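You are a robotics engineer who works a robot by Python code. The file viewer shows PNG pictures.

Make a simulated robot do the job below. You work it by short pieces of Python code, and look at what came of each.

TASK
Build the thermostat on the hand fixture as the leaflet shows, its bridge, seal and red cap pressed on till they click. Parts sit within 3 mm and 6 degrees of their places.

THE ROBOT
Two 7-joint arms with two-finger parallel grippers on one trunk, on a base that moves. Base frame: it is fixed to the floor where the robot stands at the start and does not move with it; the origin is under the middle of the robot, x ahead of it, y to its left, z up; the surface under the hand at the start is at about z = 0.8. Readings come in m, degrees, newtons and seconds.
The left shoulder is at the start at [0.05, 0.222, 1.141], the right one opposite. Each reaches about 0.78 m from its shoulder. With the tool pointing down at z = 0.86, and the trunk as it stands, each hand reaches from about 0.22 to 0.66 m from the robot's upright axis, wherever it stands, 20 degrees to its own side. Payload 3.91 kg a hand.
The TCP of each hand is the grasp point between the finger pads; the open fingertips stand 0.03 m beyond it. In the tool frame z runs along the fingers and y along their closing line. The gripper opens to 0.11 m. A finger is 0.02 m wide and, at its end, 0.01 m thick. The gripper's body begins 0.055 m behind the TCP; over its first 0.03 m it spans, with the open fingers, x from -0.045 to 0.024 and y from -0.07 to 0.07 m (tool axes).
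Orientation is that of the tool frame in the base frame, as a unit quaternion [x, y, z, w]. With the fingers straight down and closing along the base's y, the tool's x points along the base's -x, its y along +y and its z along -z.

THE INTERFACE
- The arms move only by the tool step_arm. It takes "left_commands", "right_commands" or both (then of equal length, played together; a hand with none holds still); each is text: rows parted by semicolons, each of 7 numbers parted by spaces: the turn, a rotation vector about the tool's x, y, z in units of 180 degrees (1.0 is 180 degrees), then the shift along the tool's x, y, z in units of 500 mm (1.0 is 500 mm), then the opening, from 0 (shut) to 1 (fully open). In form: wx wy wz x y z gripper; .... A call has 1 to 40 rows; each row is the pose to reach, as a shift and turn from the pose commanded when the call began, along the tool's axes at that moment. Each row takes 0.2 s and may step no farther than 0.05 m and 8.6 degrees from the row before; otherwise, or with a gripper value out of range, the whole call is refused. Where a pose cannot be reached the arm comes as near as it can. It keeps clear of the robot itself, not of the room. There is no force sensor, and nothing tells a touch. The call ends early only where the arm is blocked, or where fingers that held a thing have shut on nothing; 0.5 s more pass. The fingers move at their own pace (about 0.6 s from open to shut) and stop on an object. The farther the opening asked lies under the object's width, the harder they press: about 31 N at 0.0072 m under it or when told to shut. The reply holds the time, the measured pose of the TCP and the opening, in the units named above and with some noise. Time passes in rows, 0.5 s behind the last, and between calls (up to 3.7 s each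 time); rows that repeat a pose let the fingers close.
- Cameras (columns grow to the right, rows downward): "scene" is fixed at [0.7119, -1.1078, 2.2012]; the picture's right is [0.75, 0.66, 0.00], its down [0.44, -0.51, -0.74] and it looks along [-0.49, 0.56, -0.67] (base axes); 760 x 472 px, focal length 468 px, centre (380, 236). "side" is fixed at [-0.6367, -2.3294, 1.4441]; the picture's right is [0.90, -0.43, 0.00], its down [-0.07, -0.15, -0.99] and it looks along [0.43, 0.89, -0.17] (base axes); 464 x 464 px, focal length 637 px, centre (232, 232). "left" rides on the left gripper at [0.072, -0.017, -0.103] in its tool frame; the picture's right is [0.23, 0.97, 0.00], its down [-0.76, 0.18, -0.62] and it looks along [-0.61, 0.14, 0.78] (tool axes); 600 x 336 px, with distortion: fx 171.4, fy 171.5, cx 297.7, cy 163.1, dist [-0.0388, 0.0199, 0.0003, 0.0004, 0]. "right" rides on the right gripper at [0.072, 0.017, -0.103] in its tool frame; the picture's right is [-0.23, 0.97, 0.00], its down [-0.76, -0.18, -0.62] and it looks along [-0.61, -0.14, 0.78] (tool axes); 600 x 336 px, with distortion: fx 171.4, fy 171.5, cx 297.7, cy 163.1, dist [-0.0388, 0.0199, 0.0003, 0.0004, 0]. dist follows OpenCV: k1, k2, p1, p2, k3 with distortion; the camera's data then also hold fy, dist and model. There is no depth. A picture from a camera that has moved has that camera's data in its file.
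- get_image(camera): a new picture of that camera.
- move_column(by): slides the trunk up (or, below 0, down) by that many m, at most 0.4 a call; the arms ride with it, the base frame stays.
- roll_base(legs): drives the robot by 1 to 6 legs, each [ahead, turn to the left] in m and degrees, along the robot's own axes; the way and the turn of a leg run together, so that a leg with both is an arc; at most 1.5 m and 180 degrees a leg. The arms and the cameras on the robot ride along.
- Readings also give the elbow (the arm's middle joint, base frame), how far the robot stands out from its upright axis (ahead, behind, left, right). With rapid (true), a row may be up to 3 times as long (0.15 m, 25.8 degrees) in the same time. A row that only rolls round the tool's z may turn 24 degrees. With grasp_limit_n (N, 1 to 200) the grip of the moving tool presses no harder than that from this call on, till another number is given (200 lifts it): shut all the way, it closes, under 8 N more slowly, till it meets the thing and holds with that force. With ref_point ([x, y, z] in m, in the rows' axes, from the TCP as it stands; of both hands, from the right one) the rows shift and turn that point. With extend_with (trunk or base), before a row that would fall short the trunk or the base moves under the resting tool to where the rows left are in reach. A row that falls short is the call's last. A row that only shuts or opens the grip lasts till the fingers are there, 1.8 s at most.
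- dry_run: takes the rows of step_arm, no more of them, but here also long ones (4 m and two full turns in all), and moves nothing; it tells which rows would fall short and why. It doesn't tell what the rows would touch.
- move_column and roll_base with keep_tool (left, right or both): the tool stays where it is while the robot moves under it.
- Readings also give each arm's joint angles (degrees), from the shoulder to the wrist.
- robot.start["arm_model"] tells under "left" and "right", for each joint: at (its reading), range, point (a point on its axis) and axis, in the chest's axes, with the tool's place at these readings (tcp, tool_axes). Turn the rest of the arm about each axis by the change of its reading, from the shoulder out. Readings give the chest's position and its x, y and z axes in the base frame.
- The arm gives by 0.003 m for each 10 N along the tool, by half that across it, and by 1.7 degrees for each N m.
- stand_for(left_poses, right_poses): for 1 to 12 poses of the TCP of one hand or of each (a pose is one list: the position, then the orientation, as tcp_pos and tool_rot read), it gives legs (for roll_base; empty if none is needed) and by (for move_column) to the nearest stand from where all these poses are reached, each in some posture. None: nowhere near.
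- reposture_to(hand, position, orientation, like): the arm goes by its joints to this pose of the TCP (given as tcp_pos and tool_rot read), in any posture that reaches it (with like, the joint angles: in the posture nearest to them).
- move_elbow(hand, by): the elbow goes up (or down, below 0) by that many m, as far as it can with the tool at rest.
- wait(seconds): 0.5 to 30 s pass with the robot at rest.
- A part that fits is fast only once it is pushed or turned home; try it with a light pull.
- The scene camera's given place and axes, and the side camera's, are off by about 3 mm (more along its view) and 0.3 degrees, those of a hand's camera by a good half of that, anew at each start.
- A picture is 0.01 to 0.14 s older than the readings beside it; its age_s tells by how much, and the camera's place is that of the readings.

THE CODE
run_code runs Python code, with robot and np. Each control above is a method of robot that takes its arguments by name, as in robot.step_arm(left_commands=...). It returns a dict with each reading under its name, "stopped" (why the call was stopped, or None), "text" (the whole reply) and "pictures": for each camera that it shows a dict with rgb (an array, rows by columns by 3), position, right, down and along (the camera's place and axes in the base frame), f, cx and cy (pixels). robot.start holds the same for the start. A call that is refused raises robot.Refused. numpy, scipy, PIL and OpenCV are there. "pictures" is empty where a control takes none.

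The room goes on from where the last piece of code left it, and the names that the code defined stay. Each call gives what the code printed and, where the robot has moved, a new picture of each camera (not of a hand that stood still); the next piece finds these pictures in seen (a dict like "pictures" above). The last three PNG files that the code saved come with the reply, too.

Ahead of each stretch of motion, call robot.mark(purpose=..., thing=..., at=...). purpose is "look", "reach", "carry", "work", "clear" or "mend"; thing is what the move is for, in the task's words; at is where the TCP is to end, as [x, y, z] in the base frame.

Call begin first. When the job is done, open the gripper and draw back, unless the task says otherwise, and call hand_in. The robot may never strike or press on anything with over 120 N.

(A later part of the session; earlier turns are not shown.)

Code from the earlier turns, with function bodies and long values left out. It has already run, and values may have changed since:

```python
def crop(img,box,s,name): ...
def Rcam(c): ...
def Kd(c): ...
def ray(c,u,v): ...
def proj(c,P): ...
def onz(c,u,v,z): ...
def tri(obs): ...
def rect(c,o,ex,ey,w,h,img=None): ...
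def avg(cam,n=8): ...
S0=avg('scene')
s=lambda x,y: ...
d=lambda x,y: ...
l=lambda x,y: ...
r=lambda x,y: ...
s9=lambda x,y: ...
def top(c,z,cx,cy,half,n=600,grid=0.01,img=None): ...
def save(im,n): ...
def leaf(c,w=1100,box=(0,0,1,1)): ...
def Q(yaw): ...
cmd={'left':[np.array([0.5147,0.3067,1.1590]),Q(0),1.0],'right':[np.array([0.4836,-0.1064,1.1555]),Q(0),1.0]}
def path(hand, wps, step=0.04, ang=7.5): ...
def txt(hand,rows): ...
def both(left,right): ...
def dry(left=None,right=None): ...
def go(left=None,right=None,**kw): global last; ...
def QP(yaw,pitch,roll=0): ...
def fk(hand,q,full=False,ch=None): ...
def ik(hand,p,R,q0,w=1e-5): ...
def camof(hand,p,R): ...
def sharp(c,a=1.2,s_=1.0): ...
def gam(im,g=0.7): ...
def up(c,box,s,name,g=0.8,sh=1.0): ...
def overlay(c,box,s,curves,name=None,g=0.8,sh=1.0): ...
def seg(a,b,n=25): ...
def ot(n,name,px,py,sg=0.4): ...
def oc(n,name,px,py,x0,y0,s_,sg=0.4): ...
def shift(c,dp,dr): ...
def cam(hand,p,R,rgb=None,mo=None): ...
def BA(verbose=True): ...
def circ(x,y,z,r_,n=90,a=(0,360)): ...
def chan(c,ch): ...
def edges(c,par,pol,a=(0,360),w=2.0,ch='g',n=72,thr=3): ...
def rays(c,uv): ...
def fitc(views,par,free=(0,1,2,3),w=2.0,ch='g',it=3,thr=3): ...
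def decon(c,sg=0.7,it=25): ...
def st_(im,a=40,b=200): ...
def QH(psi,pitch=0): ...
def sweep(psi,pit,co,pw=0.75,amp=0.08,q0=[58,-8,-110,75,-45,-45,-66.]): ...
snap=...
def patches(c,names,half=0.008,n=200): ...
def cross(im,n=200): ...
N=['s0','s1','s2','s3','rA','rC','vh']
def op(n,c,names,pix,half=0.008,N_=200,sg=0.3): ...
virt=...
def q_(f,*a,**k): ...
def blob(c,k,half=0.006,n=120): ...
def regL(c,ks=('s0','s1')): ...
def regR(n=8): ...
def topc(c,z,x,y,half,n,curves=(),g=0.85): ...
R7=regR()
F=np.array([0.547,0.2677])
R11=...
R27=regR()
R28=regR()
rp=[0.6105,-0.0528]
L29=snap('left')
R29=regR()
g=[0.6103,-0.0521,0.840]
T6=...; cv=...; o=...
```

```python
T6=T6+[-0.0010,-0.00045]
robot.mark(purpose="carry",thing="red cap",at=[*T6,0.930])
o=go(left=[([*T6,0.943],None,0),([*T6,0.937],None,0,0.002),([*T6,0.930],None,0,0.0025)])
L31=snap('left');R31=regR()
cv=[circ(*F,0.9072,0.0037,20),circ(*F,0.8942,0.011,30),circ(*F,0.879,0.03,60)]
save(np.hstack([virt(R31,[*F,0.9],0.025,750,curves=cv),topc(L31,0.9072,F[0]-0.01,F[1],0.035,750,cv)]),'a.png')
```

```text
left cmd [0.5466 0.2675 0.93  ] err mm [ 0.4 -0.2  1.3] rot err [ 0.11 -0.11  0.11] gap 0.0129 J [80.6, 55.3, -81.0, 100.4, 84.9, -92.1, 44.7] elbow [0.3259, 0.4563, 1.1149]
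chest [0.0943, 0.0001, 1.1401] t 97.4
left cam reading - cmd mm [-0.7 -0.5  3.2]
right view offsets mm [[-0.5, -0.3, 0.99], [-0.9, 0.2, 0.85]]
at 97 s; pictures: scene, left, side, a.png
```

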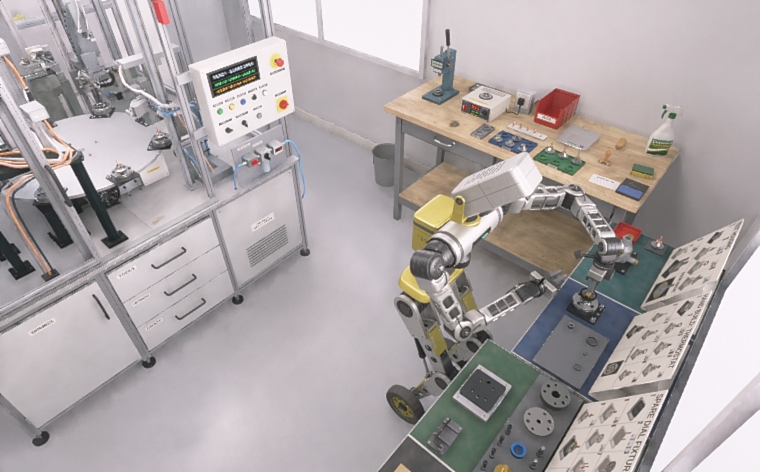

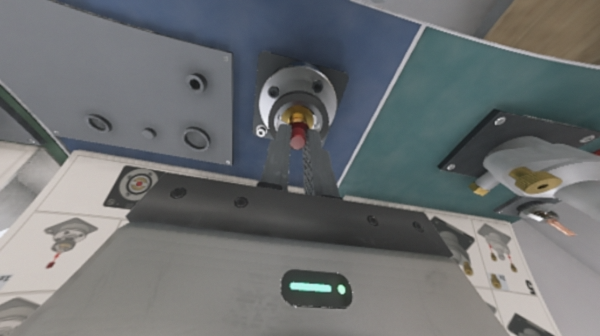

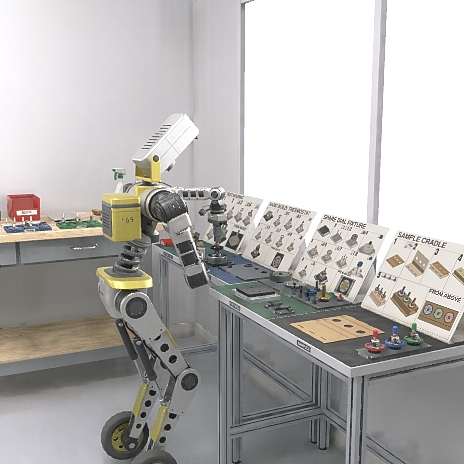

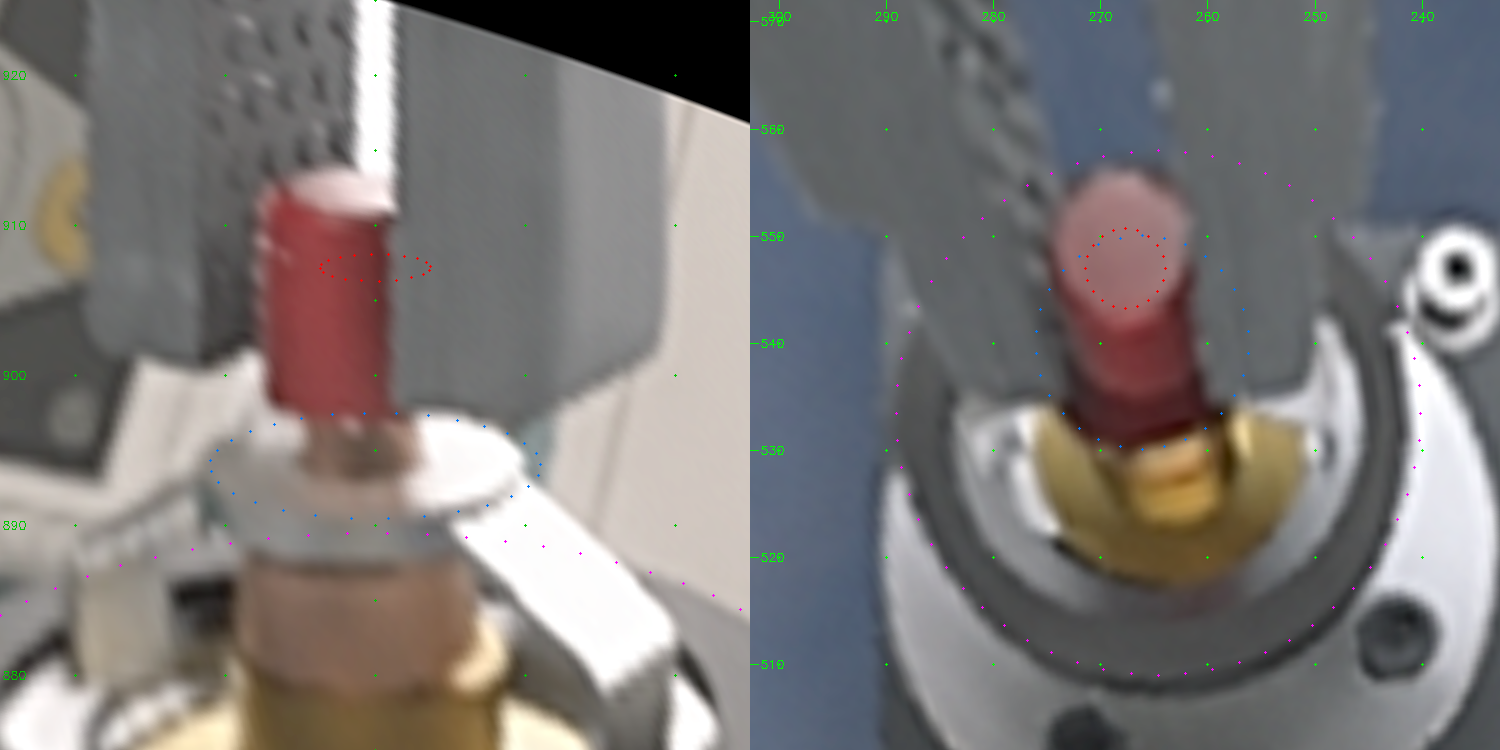

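```python
robot.mark(purpose="work",thing="red cap",at=[*T6,0.929])
o=go(left=[([*T6,0.9212],None,0,0.0022),(None,None,0)])
L32=snap('left');R32=regR()
save(np.hstack([virt(R31,[*F,0.9],0.025,750,curves=cv),virt(R32,[*F,0.9],0.025,750,curves=cv)]),'a.png')
```

```text
left cmd [0.5466 0.2675 0.9212] err mm [-0.6  0.1  9.3] rot err [-0.11 -0.57  0.11] gap 0.0129 J [80.2, 55.3, -80.9, 100.4, 84.5, -91.7, 44.6] elbow [0.327, 0.4558, 1.1101]
chest [0.0929, -0.0011, 1.1398] t 98.5
left cam reading - cmd mm [-1.7  1.   8.8]
right view offsets mm [[-0.1, -0.4, 0.98], [-0.7, 0.2, 0.87]]
at 99 s; pictures: scene, side, a.png
```

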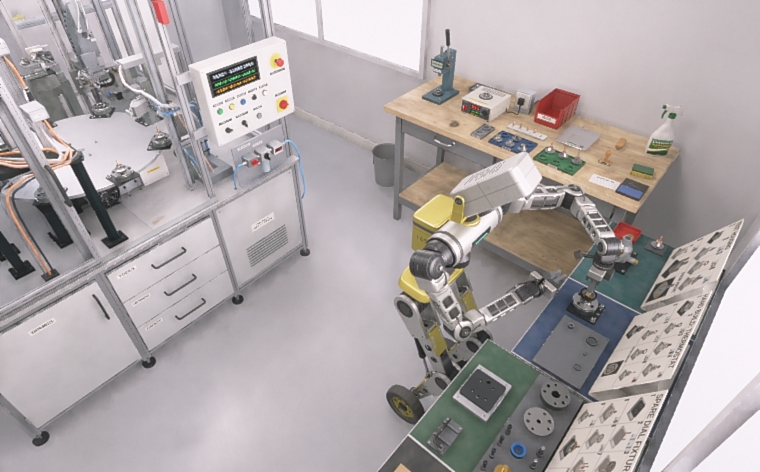

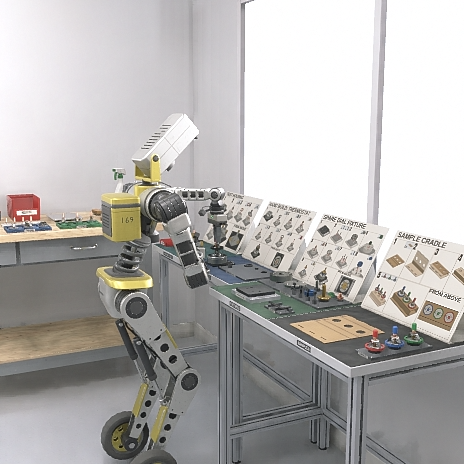

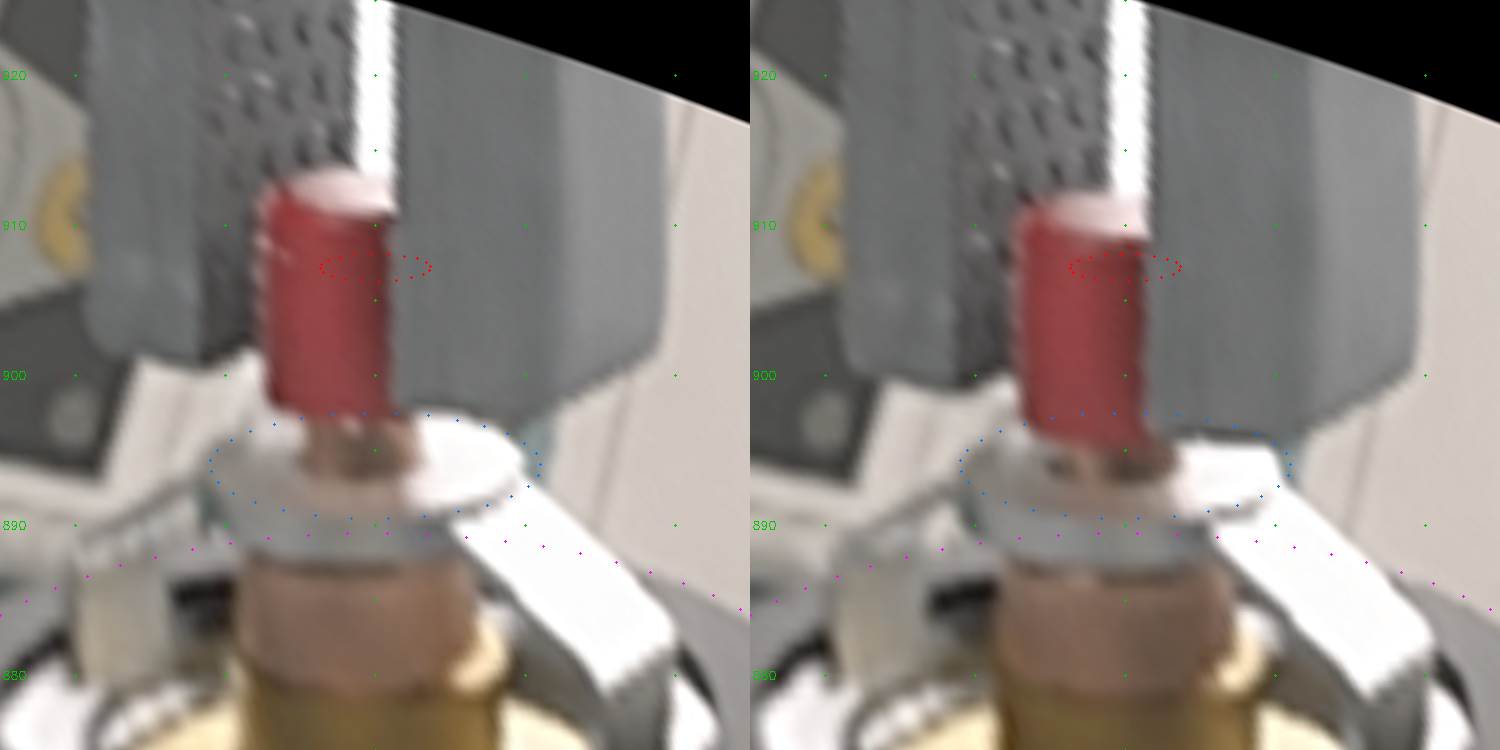

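```python
robot.mark(purpose="work",thing="red cap",at=[*T6,0.932])
o=go(left=[([*T6,0.929],None,0,0.004),([*T6,0.932],None,0,0.0015)])
L33=snap('left');R33=regR()
save(np.hstack([virt(R32,[*F,0.888],0.034,750,curves=cv),virt(R33,[*F,0.888],0.034,750,curves=cv)]),'a.png')
```

```text
left cmd [0.5466 0.2675 0.932 ] err mm [-0.8 -0.5 -0.2] rot err [-0.11  0.11  0.11] gap 0.0129 J [81.1, 55.3, -82.0, 100.4, 85.1, -91.5, 44.7] elbow [0.3308, 0.4557, 1.1183]
chest [0.0939, 0.0002, 1.1408] t 99.6
left cam reading - cmd mm [ 0.5  1.9 -0.3]
right view offsets mm [[-0.5, -0.1, 0.98], [-1.2, 0.3, 0.82]]
at 100 s; pictures: scene, side, a.png
```

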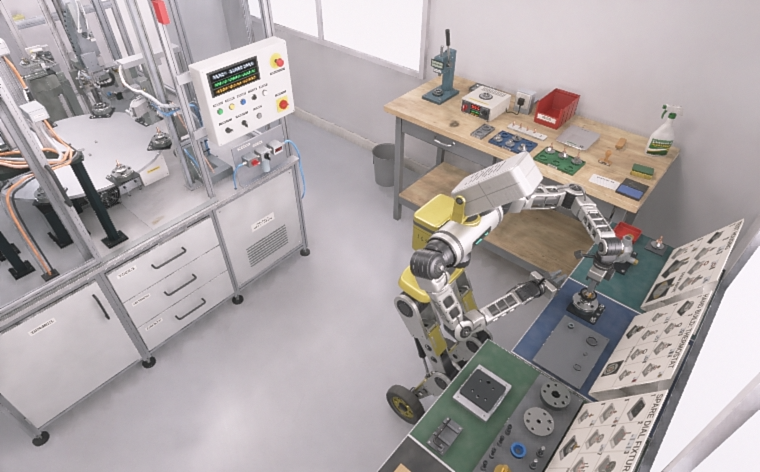

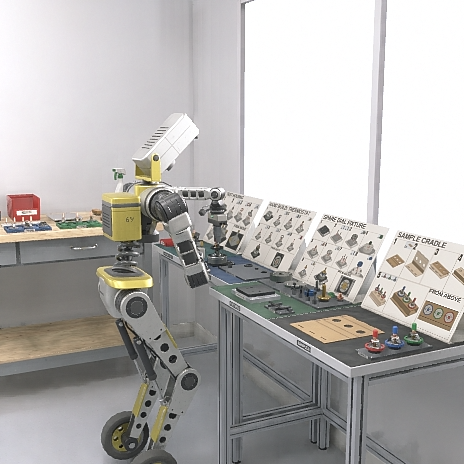

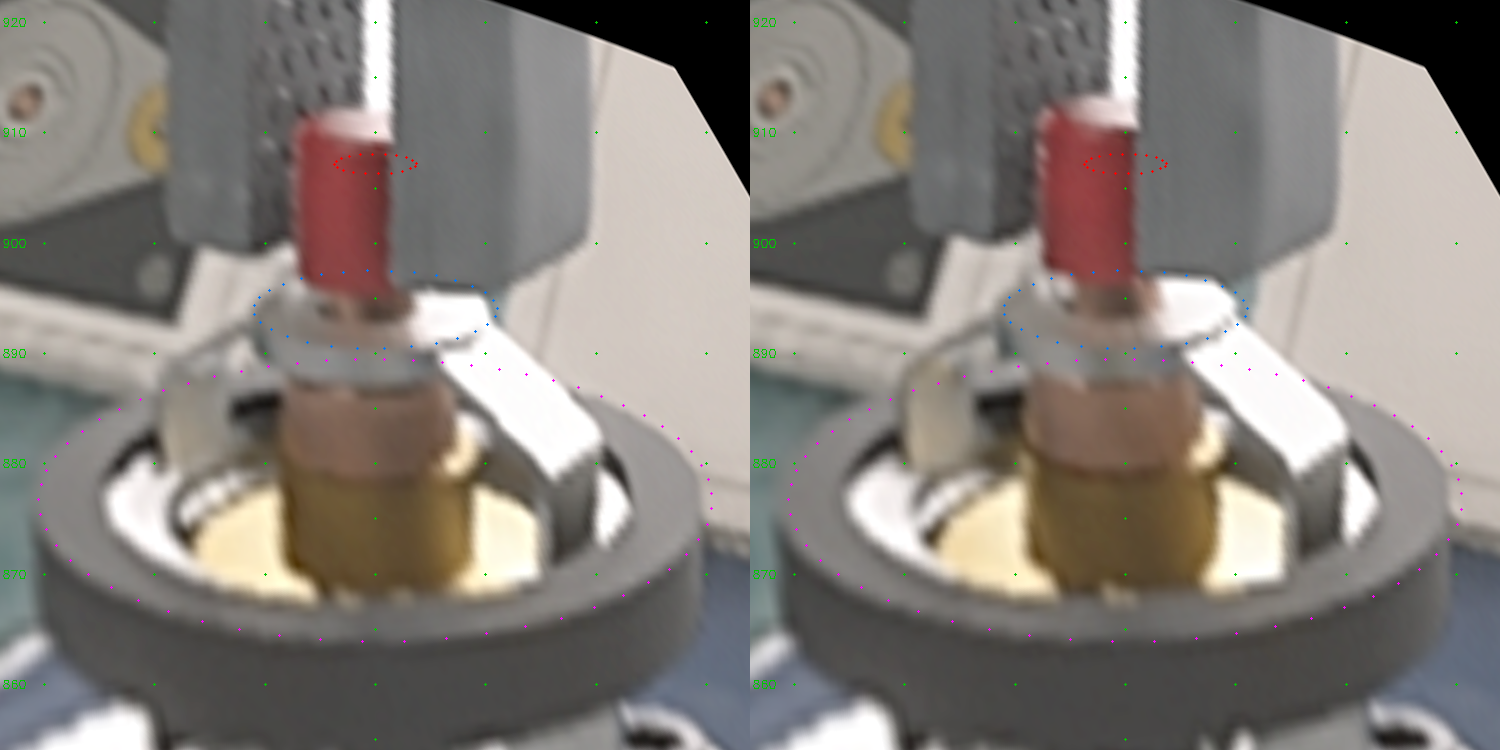

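```python
robot.mark(purpose="work",thing="red cap",at=[*T6,0.9345])
o=go(left=[([*T6,0.9345],None,0,0.0015)])
L34=snap('left');R34=regR()
save(np.hstack([virt(R33,[*F,0.888],0.034,750,curves=cv),virt(R34,[*F,0.888],0.034,750,curves=cv)]),'a.png')
```

```text
left cmd [0.5466 0.2675 0.9345] err mm [1.3 0.  0.4] rot err [-0.11  0.11  0.11] gap 0.0129 J [81.3, 55.3, -81.8, 100.4, 85.3, -91.8, 44.7] elbow [0.3304, 0.4557, 1.1147]
chest [0.0939, 0.0002, 1.1409] t 100.3
left cam reading - cmd mm [1.1 1.  0.1]
right view offsets mm [[-0.5, -0.3, 0.98], [-1.0, 0.1, 0.88]]
at 100 s; pictures: scene, side, a.png
```

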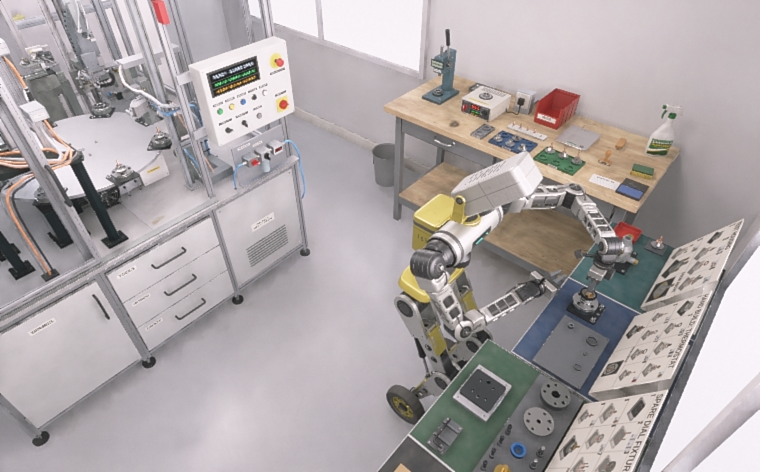

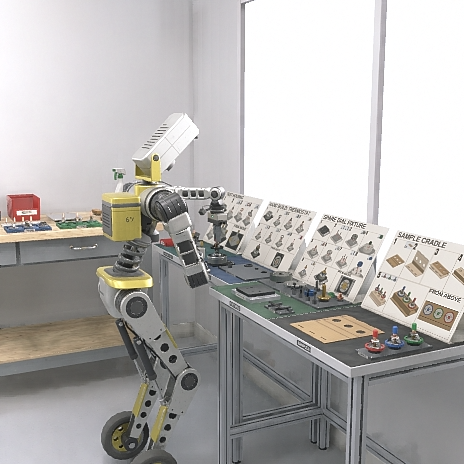

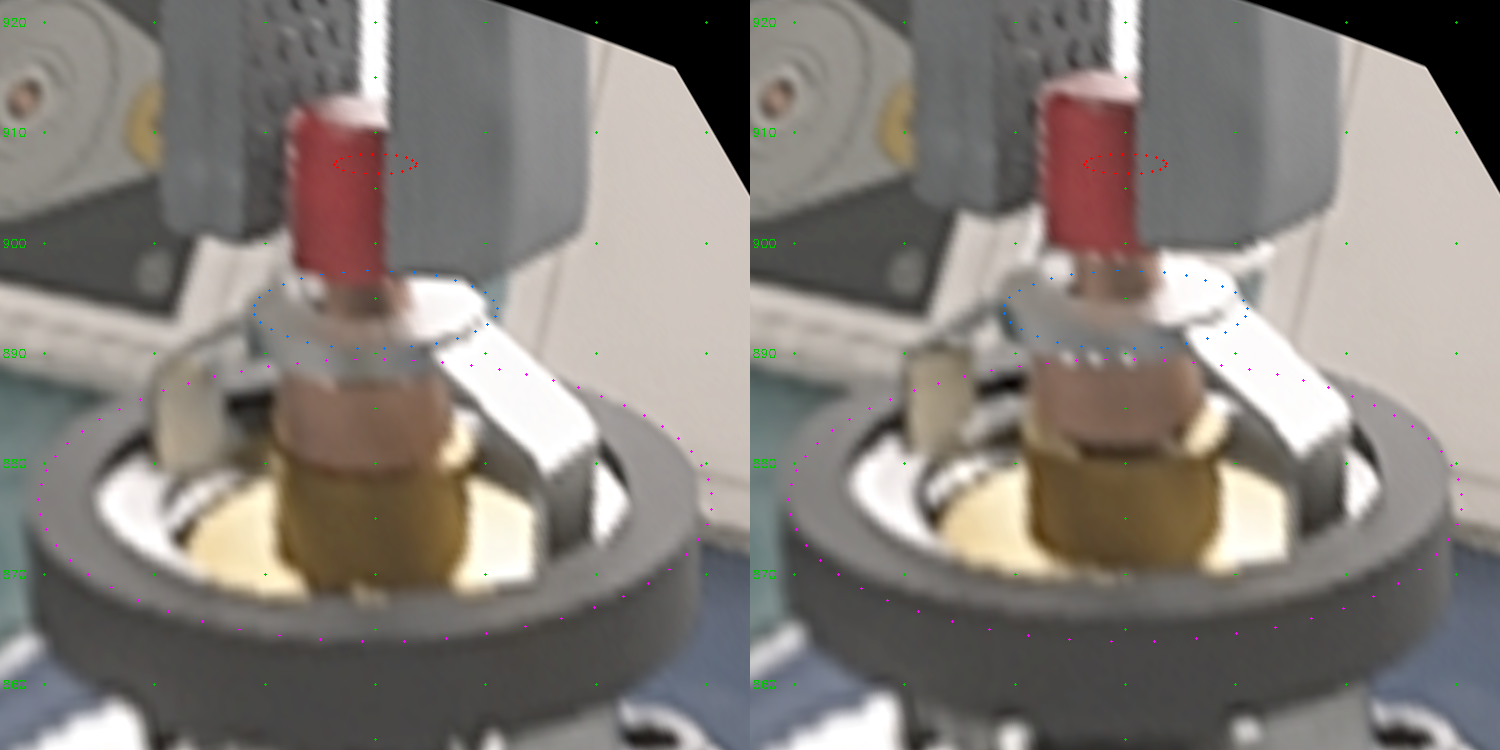

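```python
robot.mark(purpose="clear",thing="red cap",at=[0.575,0.28,0.985])
o=go(left=[([*T6,0.9300],None,0,0.0018),(None,None,0),(None,None,0.22),(None,None,0.3),([*T6,0.955],None,0.6,0.0125),([0.575,0.28,0.985],None,1.0,0.02)])
L35=snap('left',12);R35=regR(12)
cv=[circ(*F,0.911,0.0068,20),circ(*F,0.8942,0.011,30),circ(*F,0.879,0.03,60),circ(*F,0.850,0.014,40)]
save(np.hstack([virt(R35,[*F,0.875],0.044,750,curves=cv),topc(L35,0.885,F[0],F[1],0.05,750,cv[:3])]),'a.png')
save(np.hstack([virt(c,[*F,0.85],0.025,500,curves=cv[3:]) for c in (R7,R11,R35)]),'b.png')
```

```text
left cmd [0.575 0.28  0.985] err mm [1.4 0.  1. ] rot err [ 0.   -0.11  0.11] gap 0.1101 J [86.4, 52.1, -78.7, 91.9, 88.0, -98.4, 39.5] elbow [0.3441, 0.4453, 1.1351]
chest [0.0938, 0.0002, 1.1409] t 103.1
left cam reading - cmd mm [-1.3 -0.2  0.5]
right view offsets mm [[-0.4, 0.0, 0.99], [-0.8, 0.3, 0.82]]
at 103 s; pictures: scene, left, side, a.png, b.png
```

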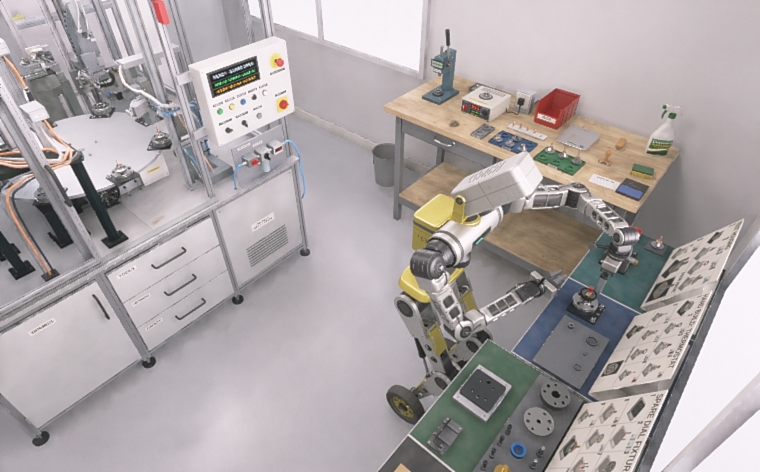

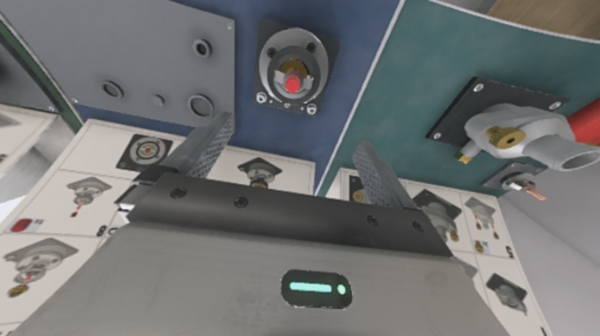

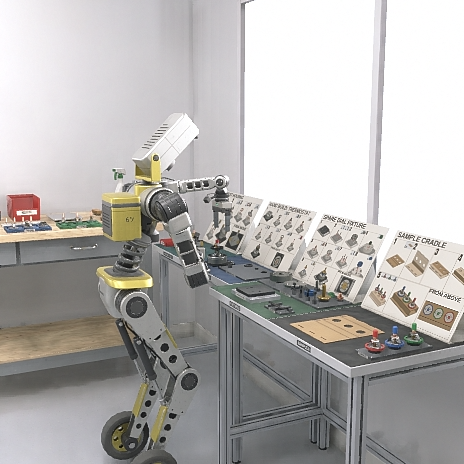

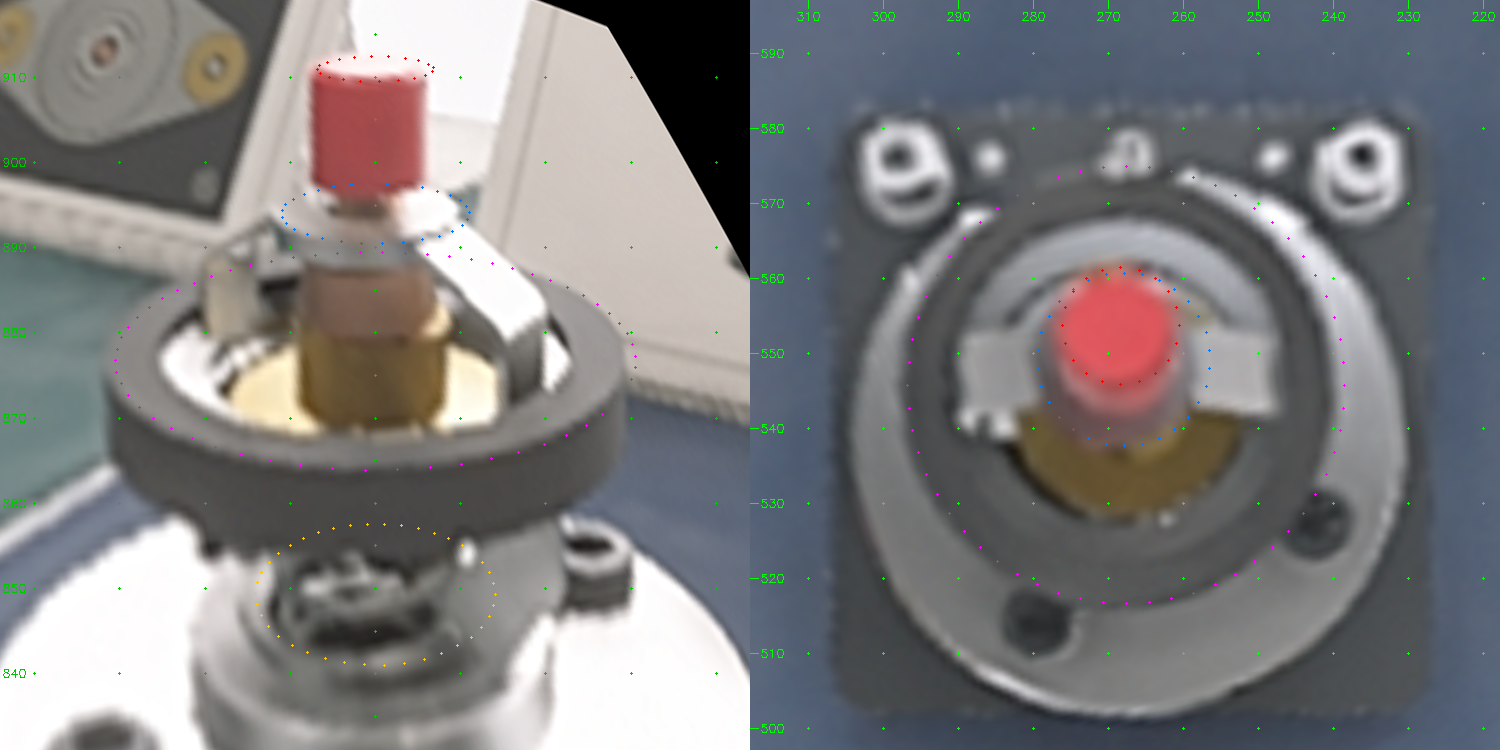

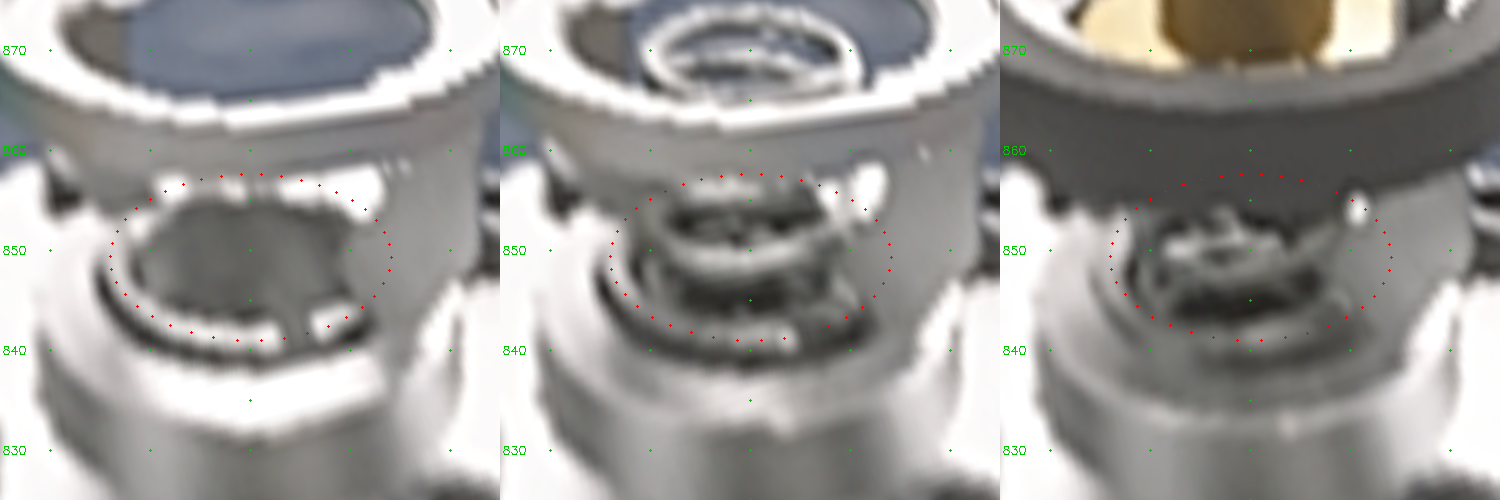

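```python
lw=[([0.56,0.30,1.08],None,1.0)];rw=[(cmd['right'][0]+[-0.02,-0.06,0.06],None,0.6,0.03)]
rows=both(lw,rw);t=robot.dry_run(**{h+'_commands':txt(h,v) for h,v in rows.items()})['text'];print(t)
robot.mark(purpose="clear",thing="thermostat",at=[0.56,0.30,1.08])
o=go(left=lw,right=rw if t.startswith('every') else None)
L36=snap('left')
save(np.hstack([topc(L35,0.885,F[0],F[1],0.06,600,cv[:3]),topc(L36,0.885,F[0],F[1],0.06,600,cv[:3])]),'a.png')
S9=avg('scene');save(np.hstack([up(c,(400,200,700,472),2.5,None,1,0) for c in (S0,S9)]),'b.png')
```

```text
every row is in reach
left cmd [0.56 0.3  1.08] err mm [ 0.8 -0.1  0.1] rot err [ 0.   -0.11  0.23] gap 0.1101 J [100.1, 54.1, -79.8, 90.4, 96.2, -108.1, 38.0] elbow [0.3332, 0.4503, 1.18]
right cmd [0.3997 0.2227 0.9307] err mm [-0.2  0.5 -1. ] rot err [-0.09  0.27  0.2 ] gap 0.0659 J [14.2, 0.5, -61.4, 105.3, -148.7, 25.5, -16.2] elbow [0.2305, -0.2079, 0.8519]
chest [0.0947, 0.001, 1.1408] t 104.2
left cam reading - cmd mm [-1.1  1.8  0.6]
at 104 s; pictures: scene, right, left, side, a.png, b.png
```

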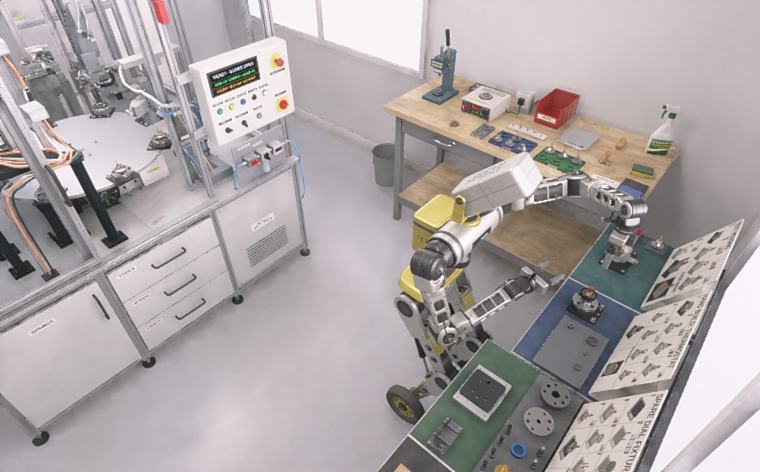

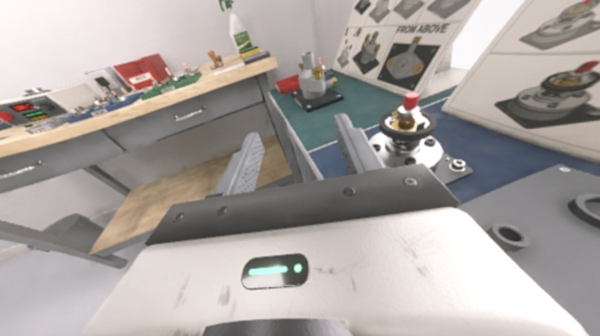

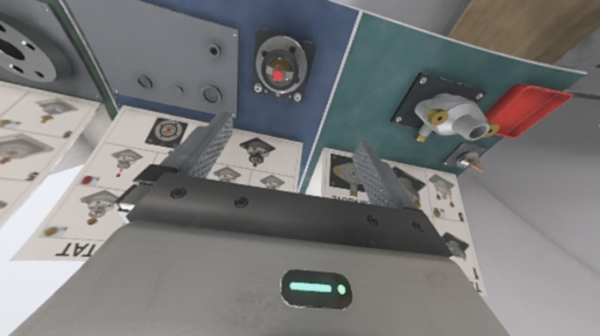

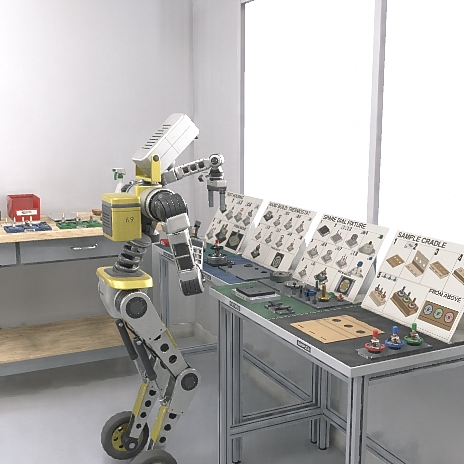

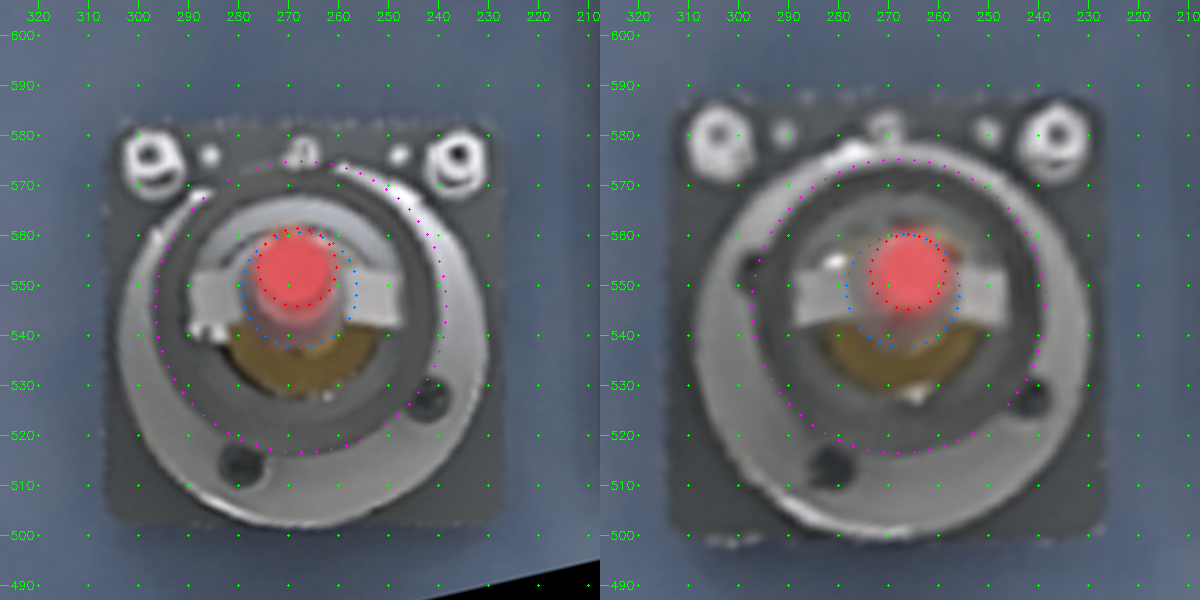

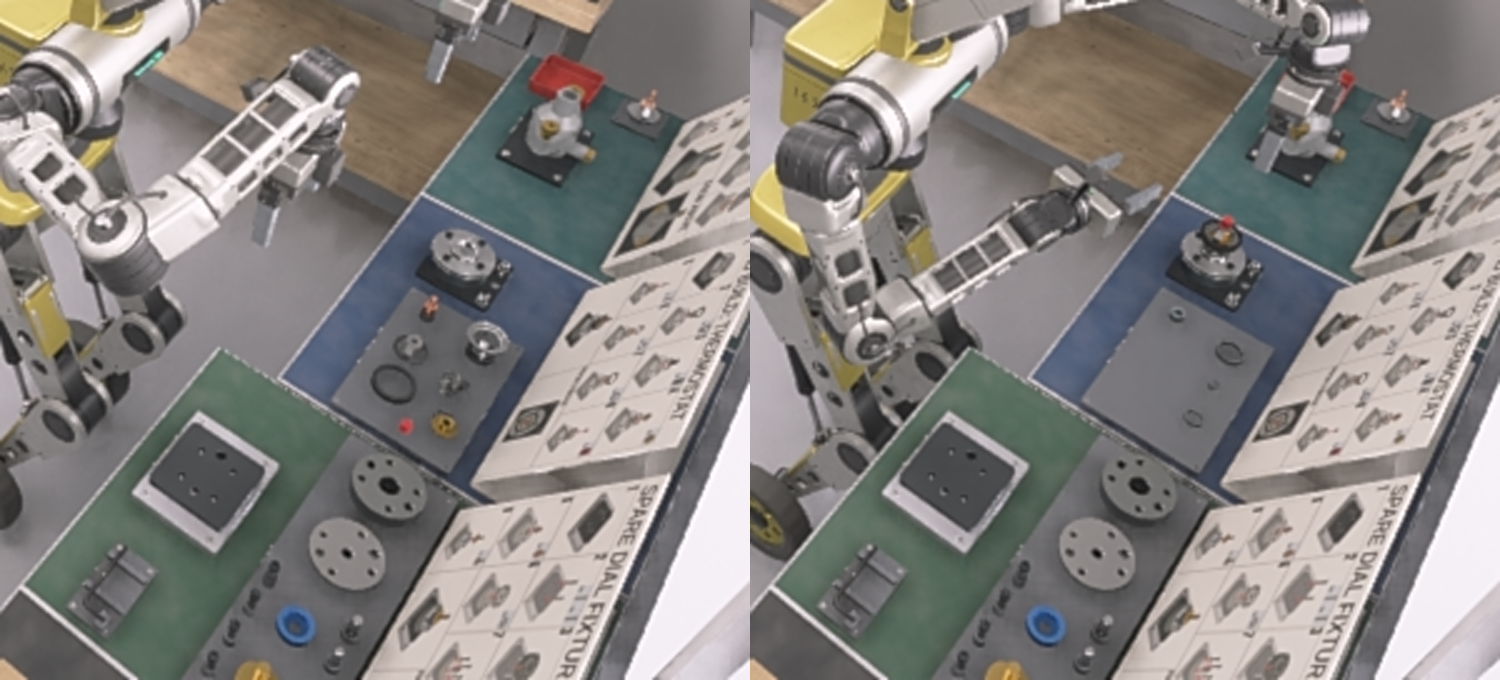

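Request:
hand_in()

```text
Handed in.
```

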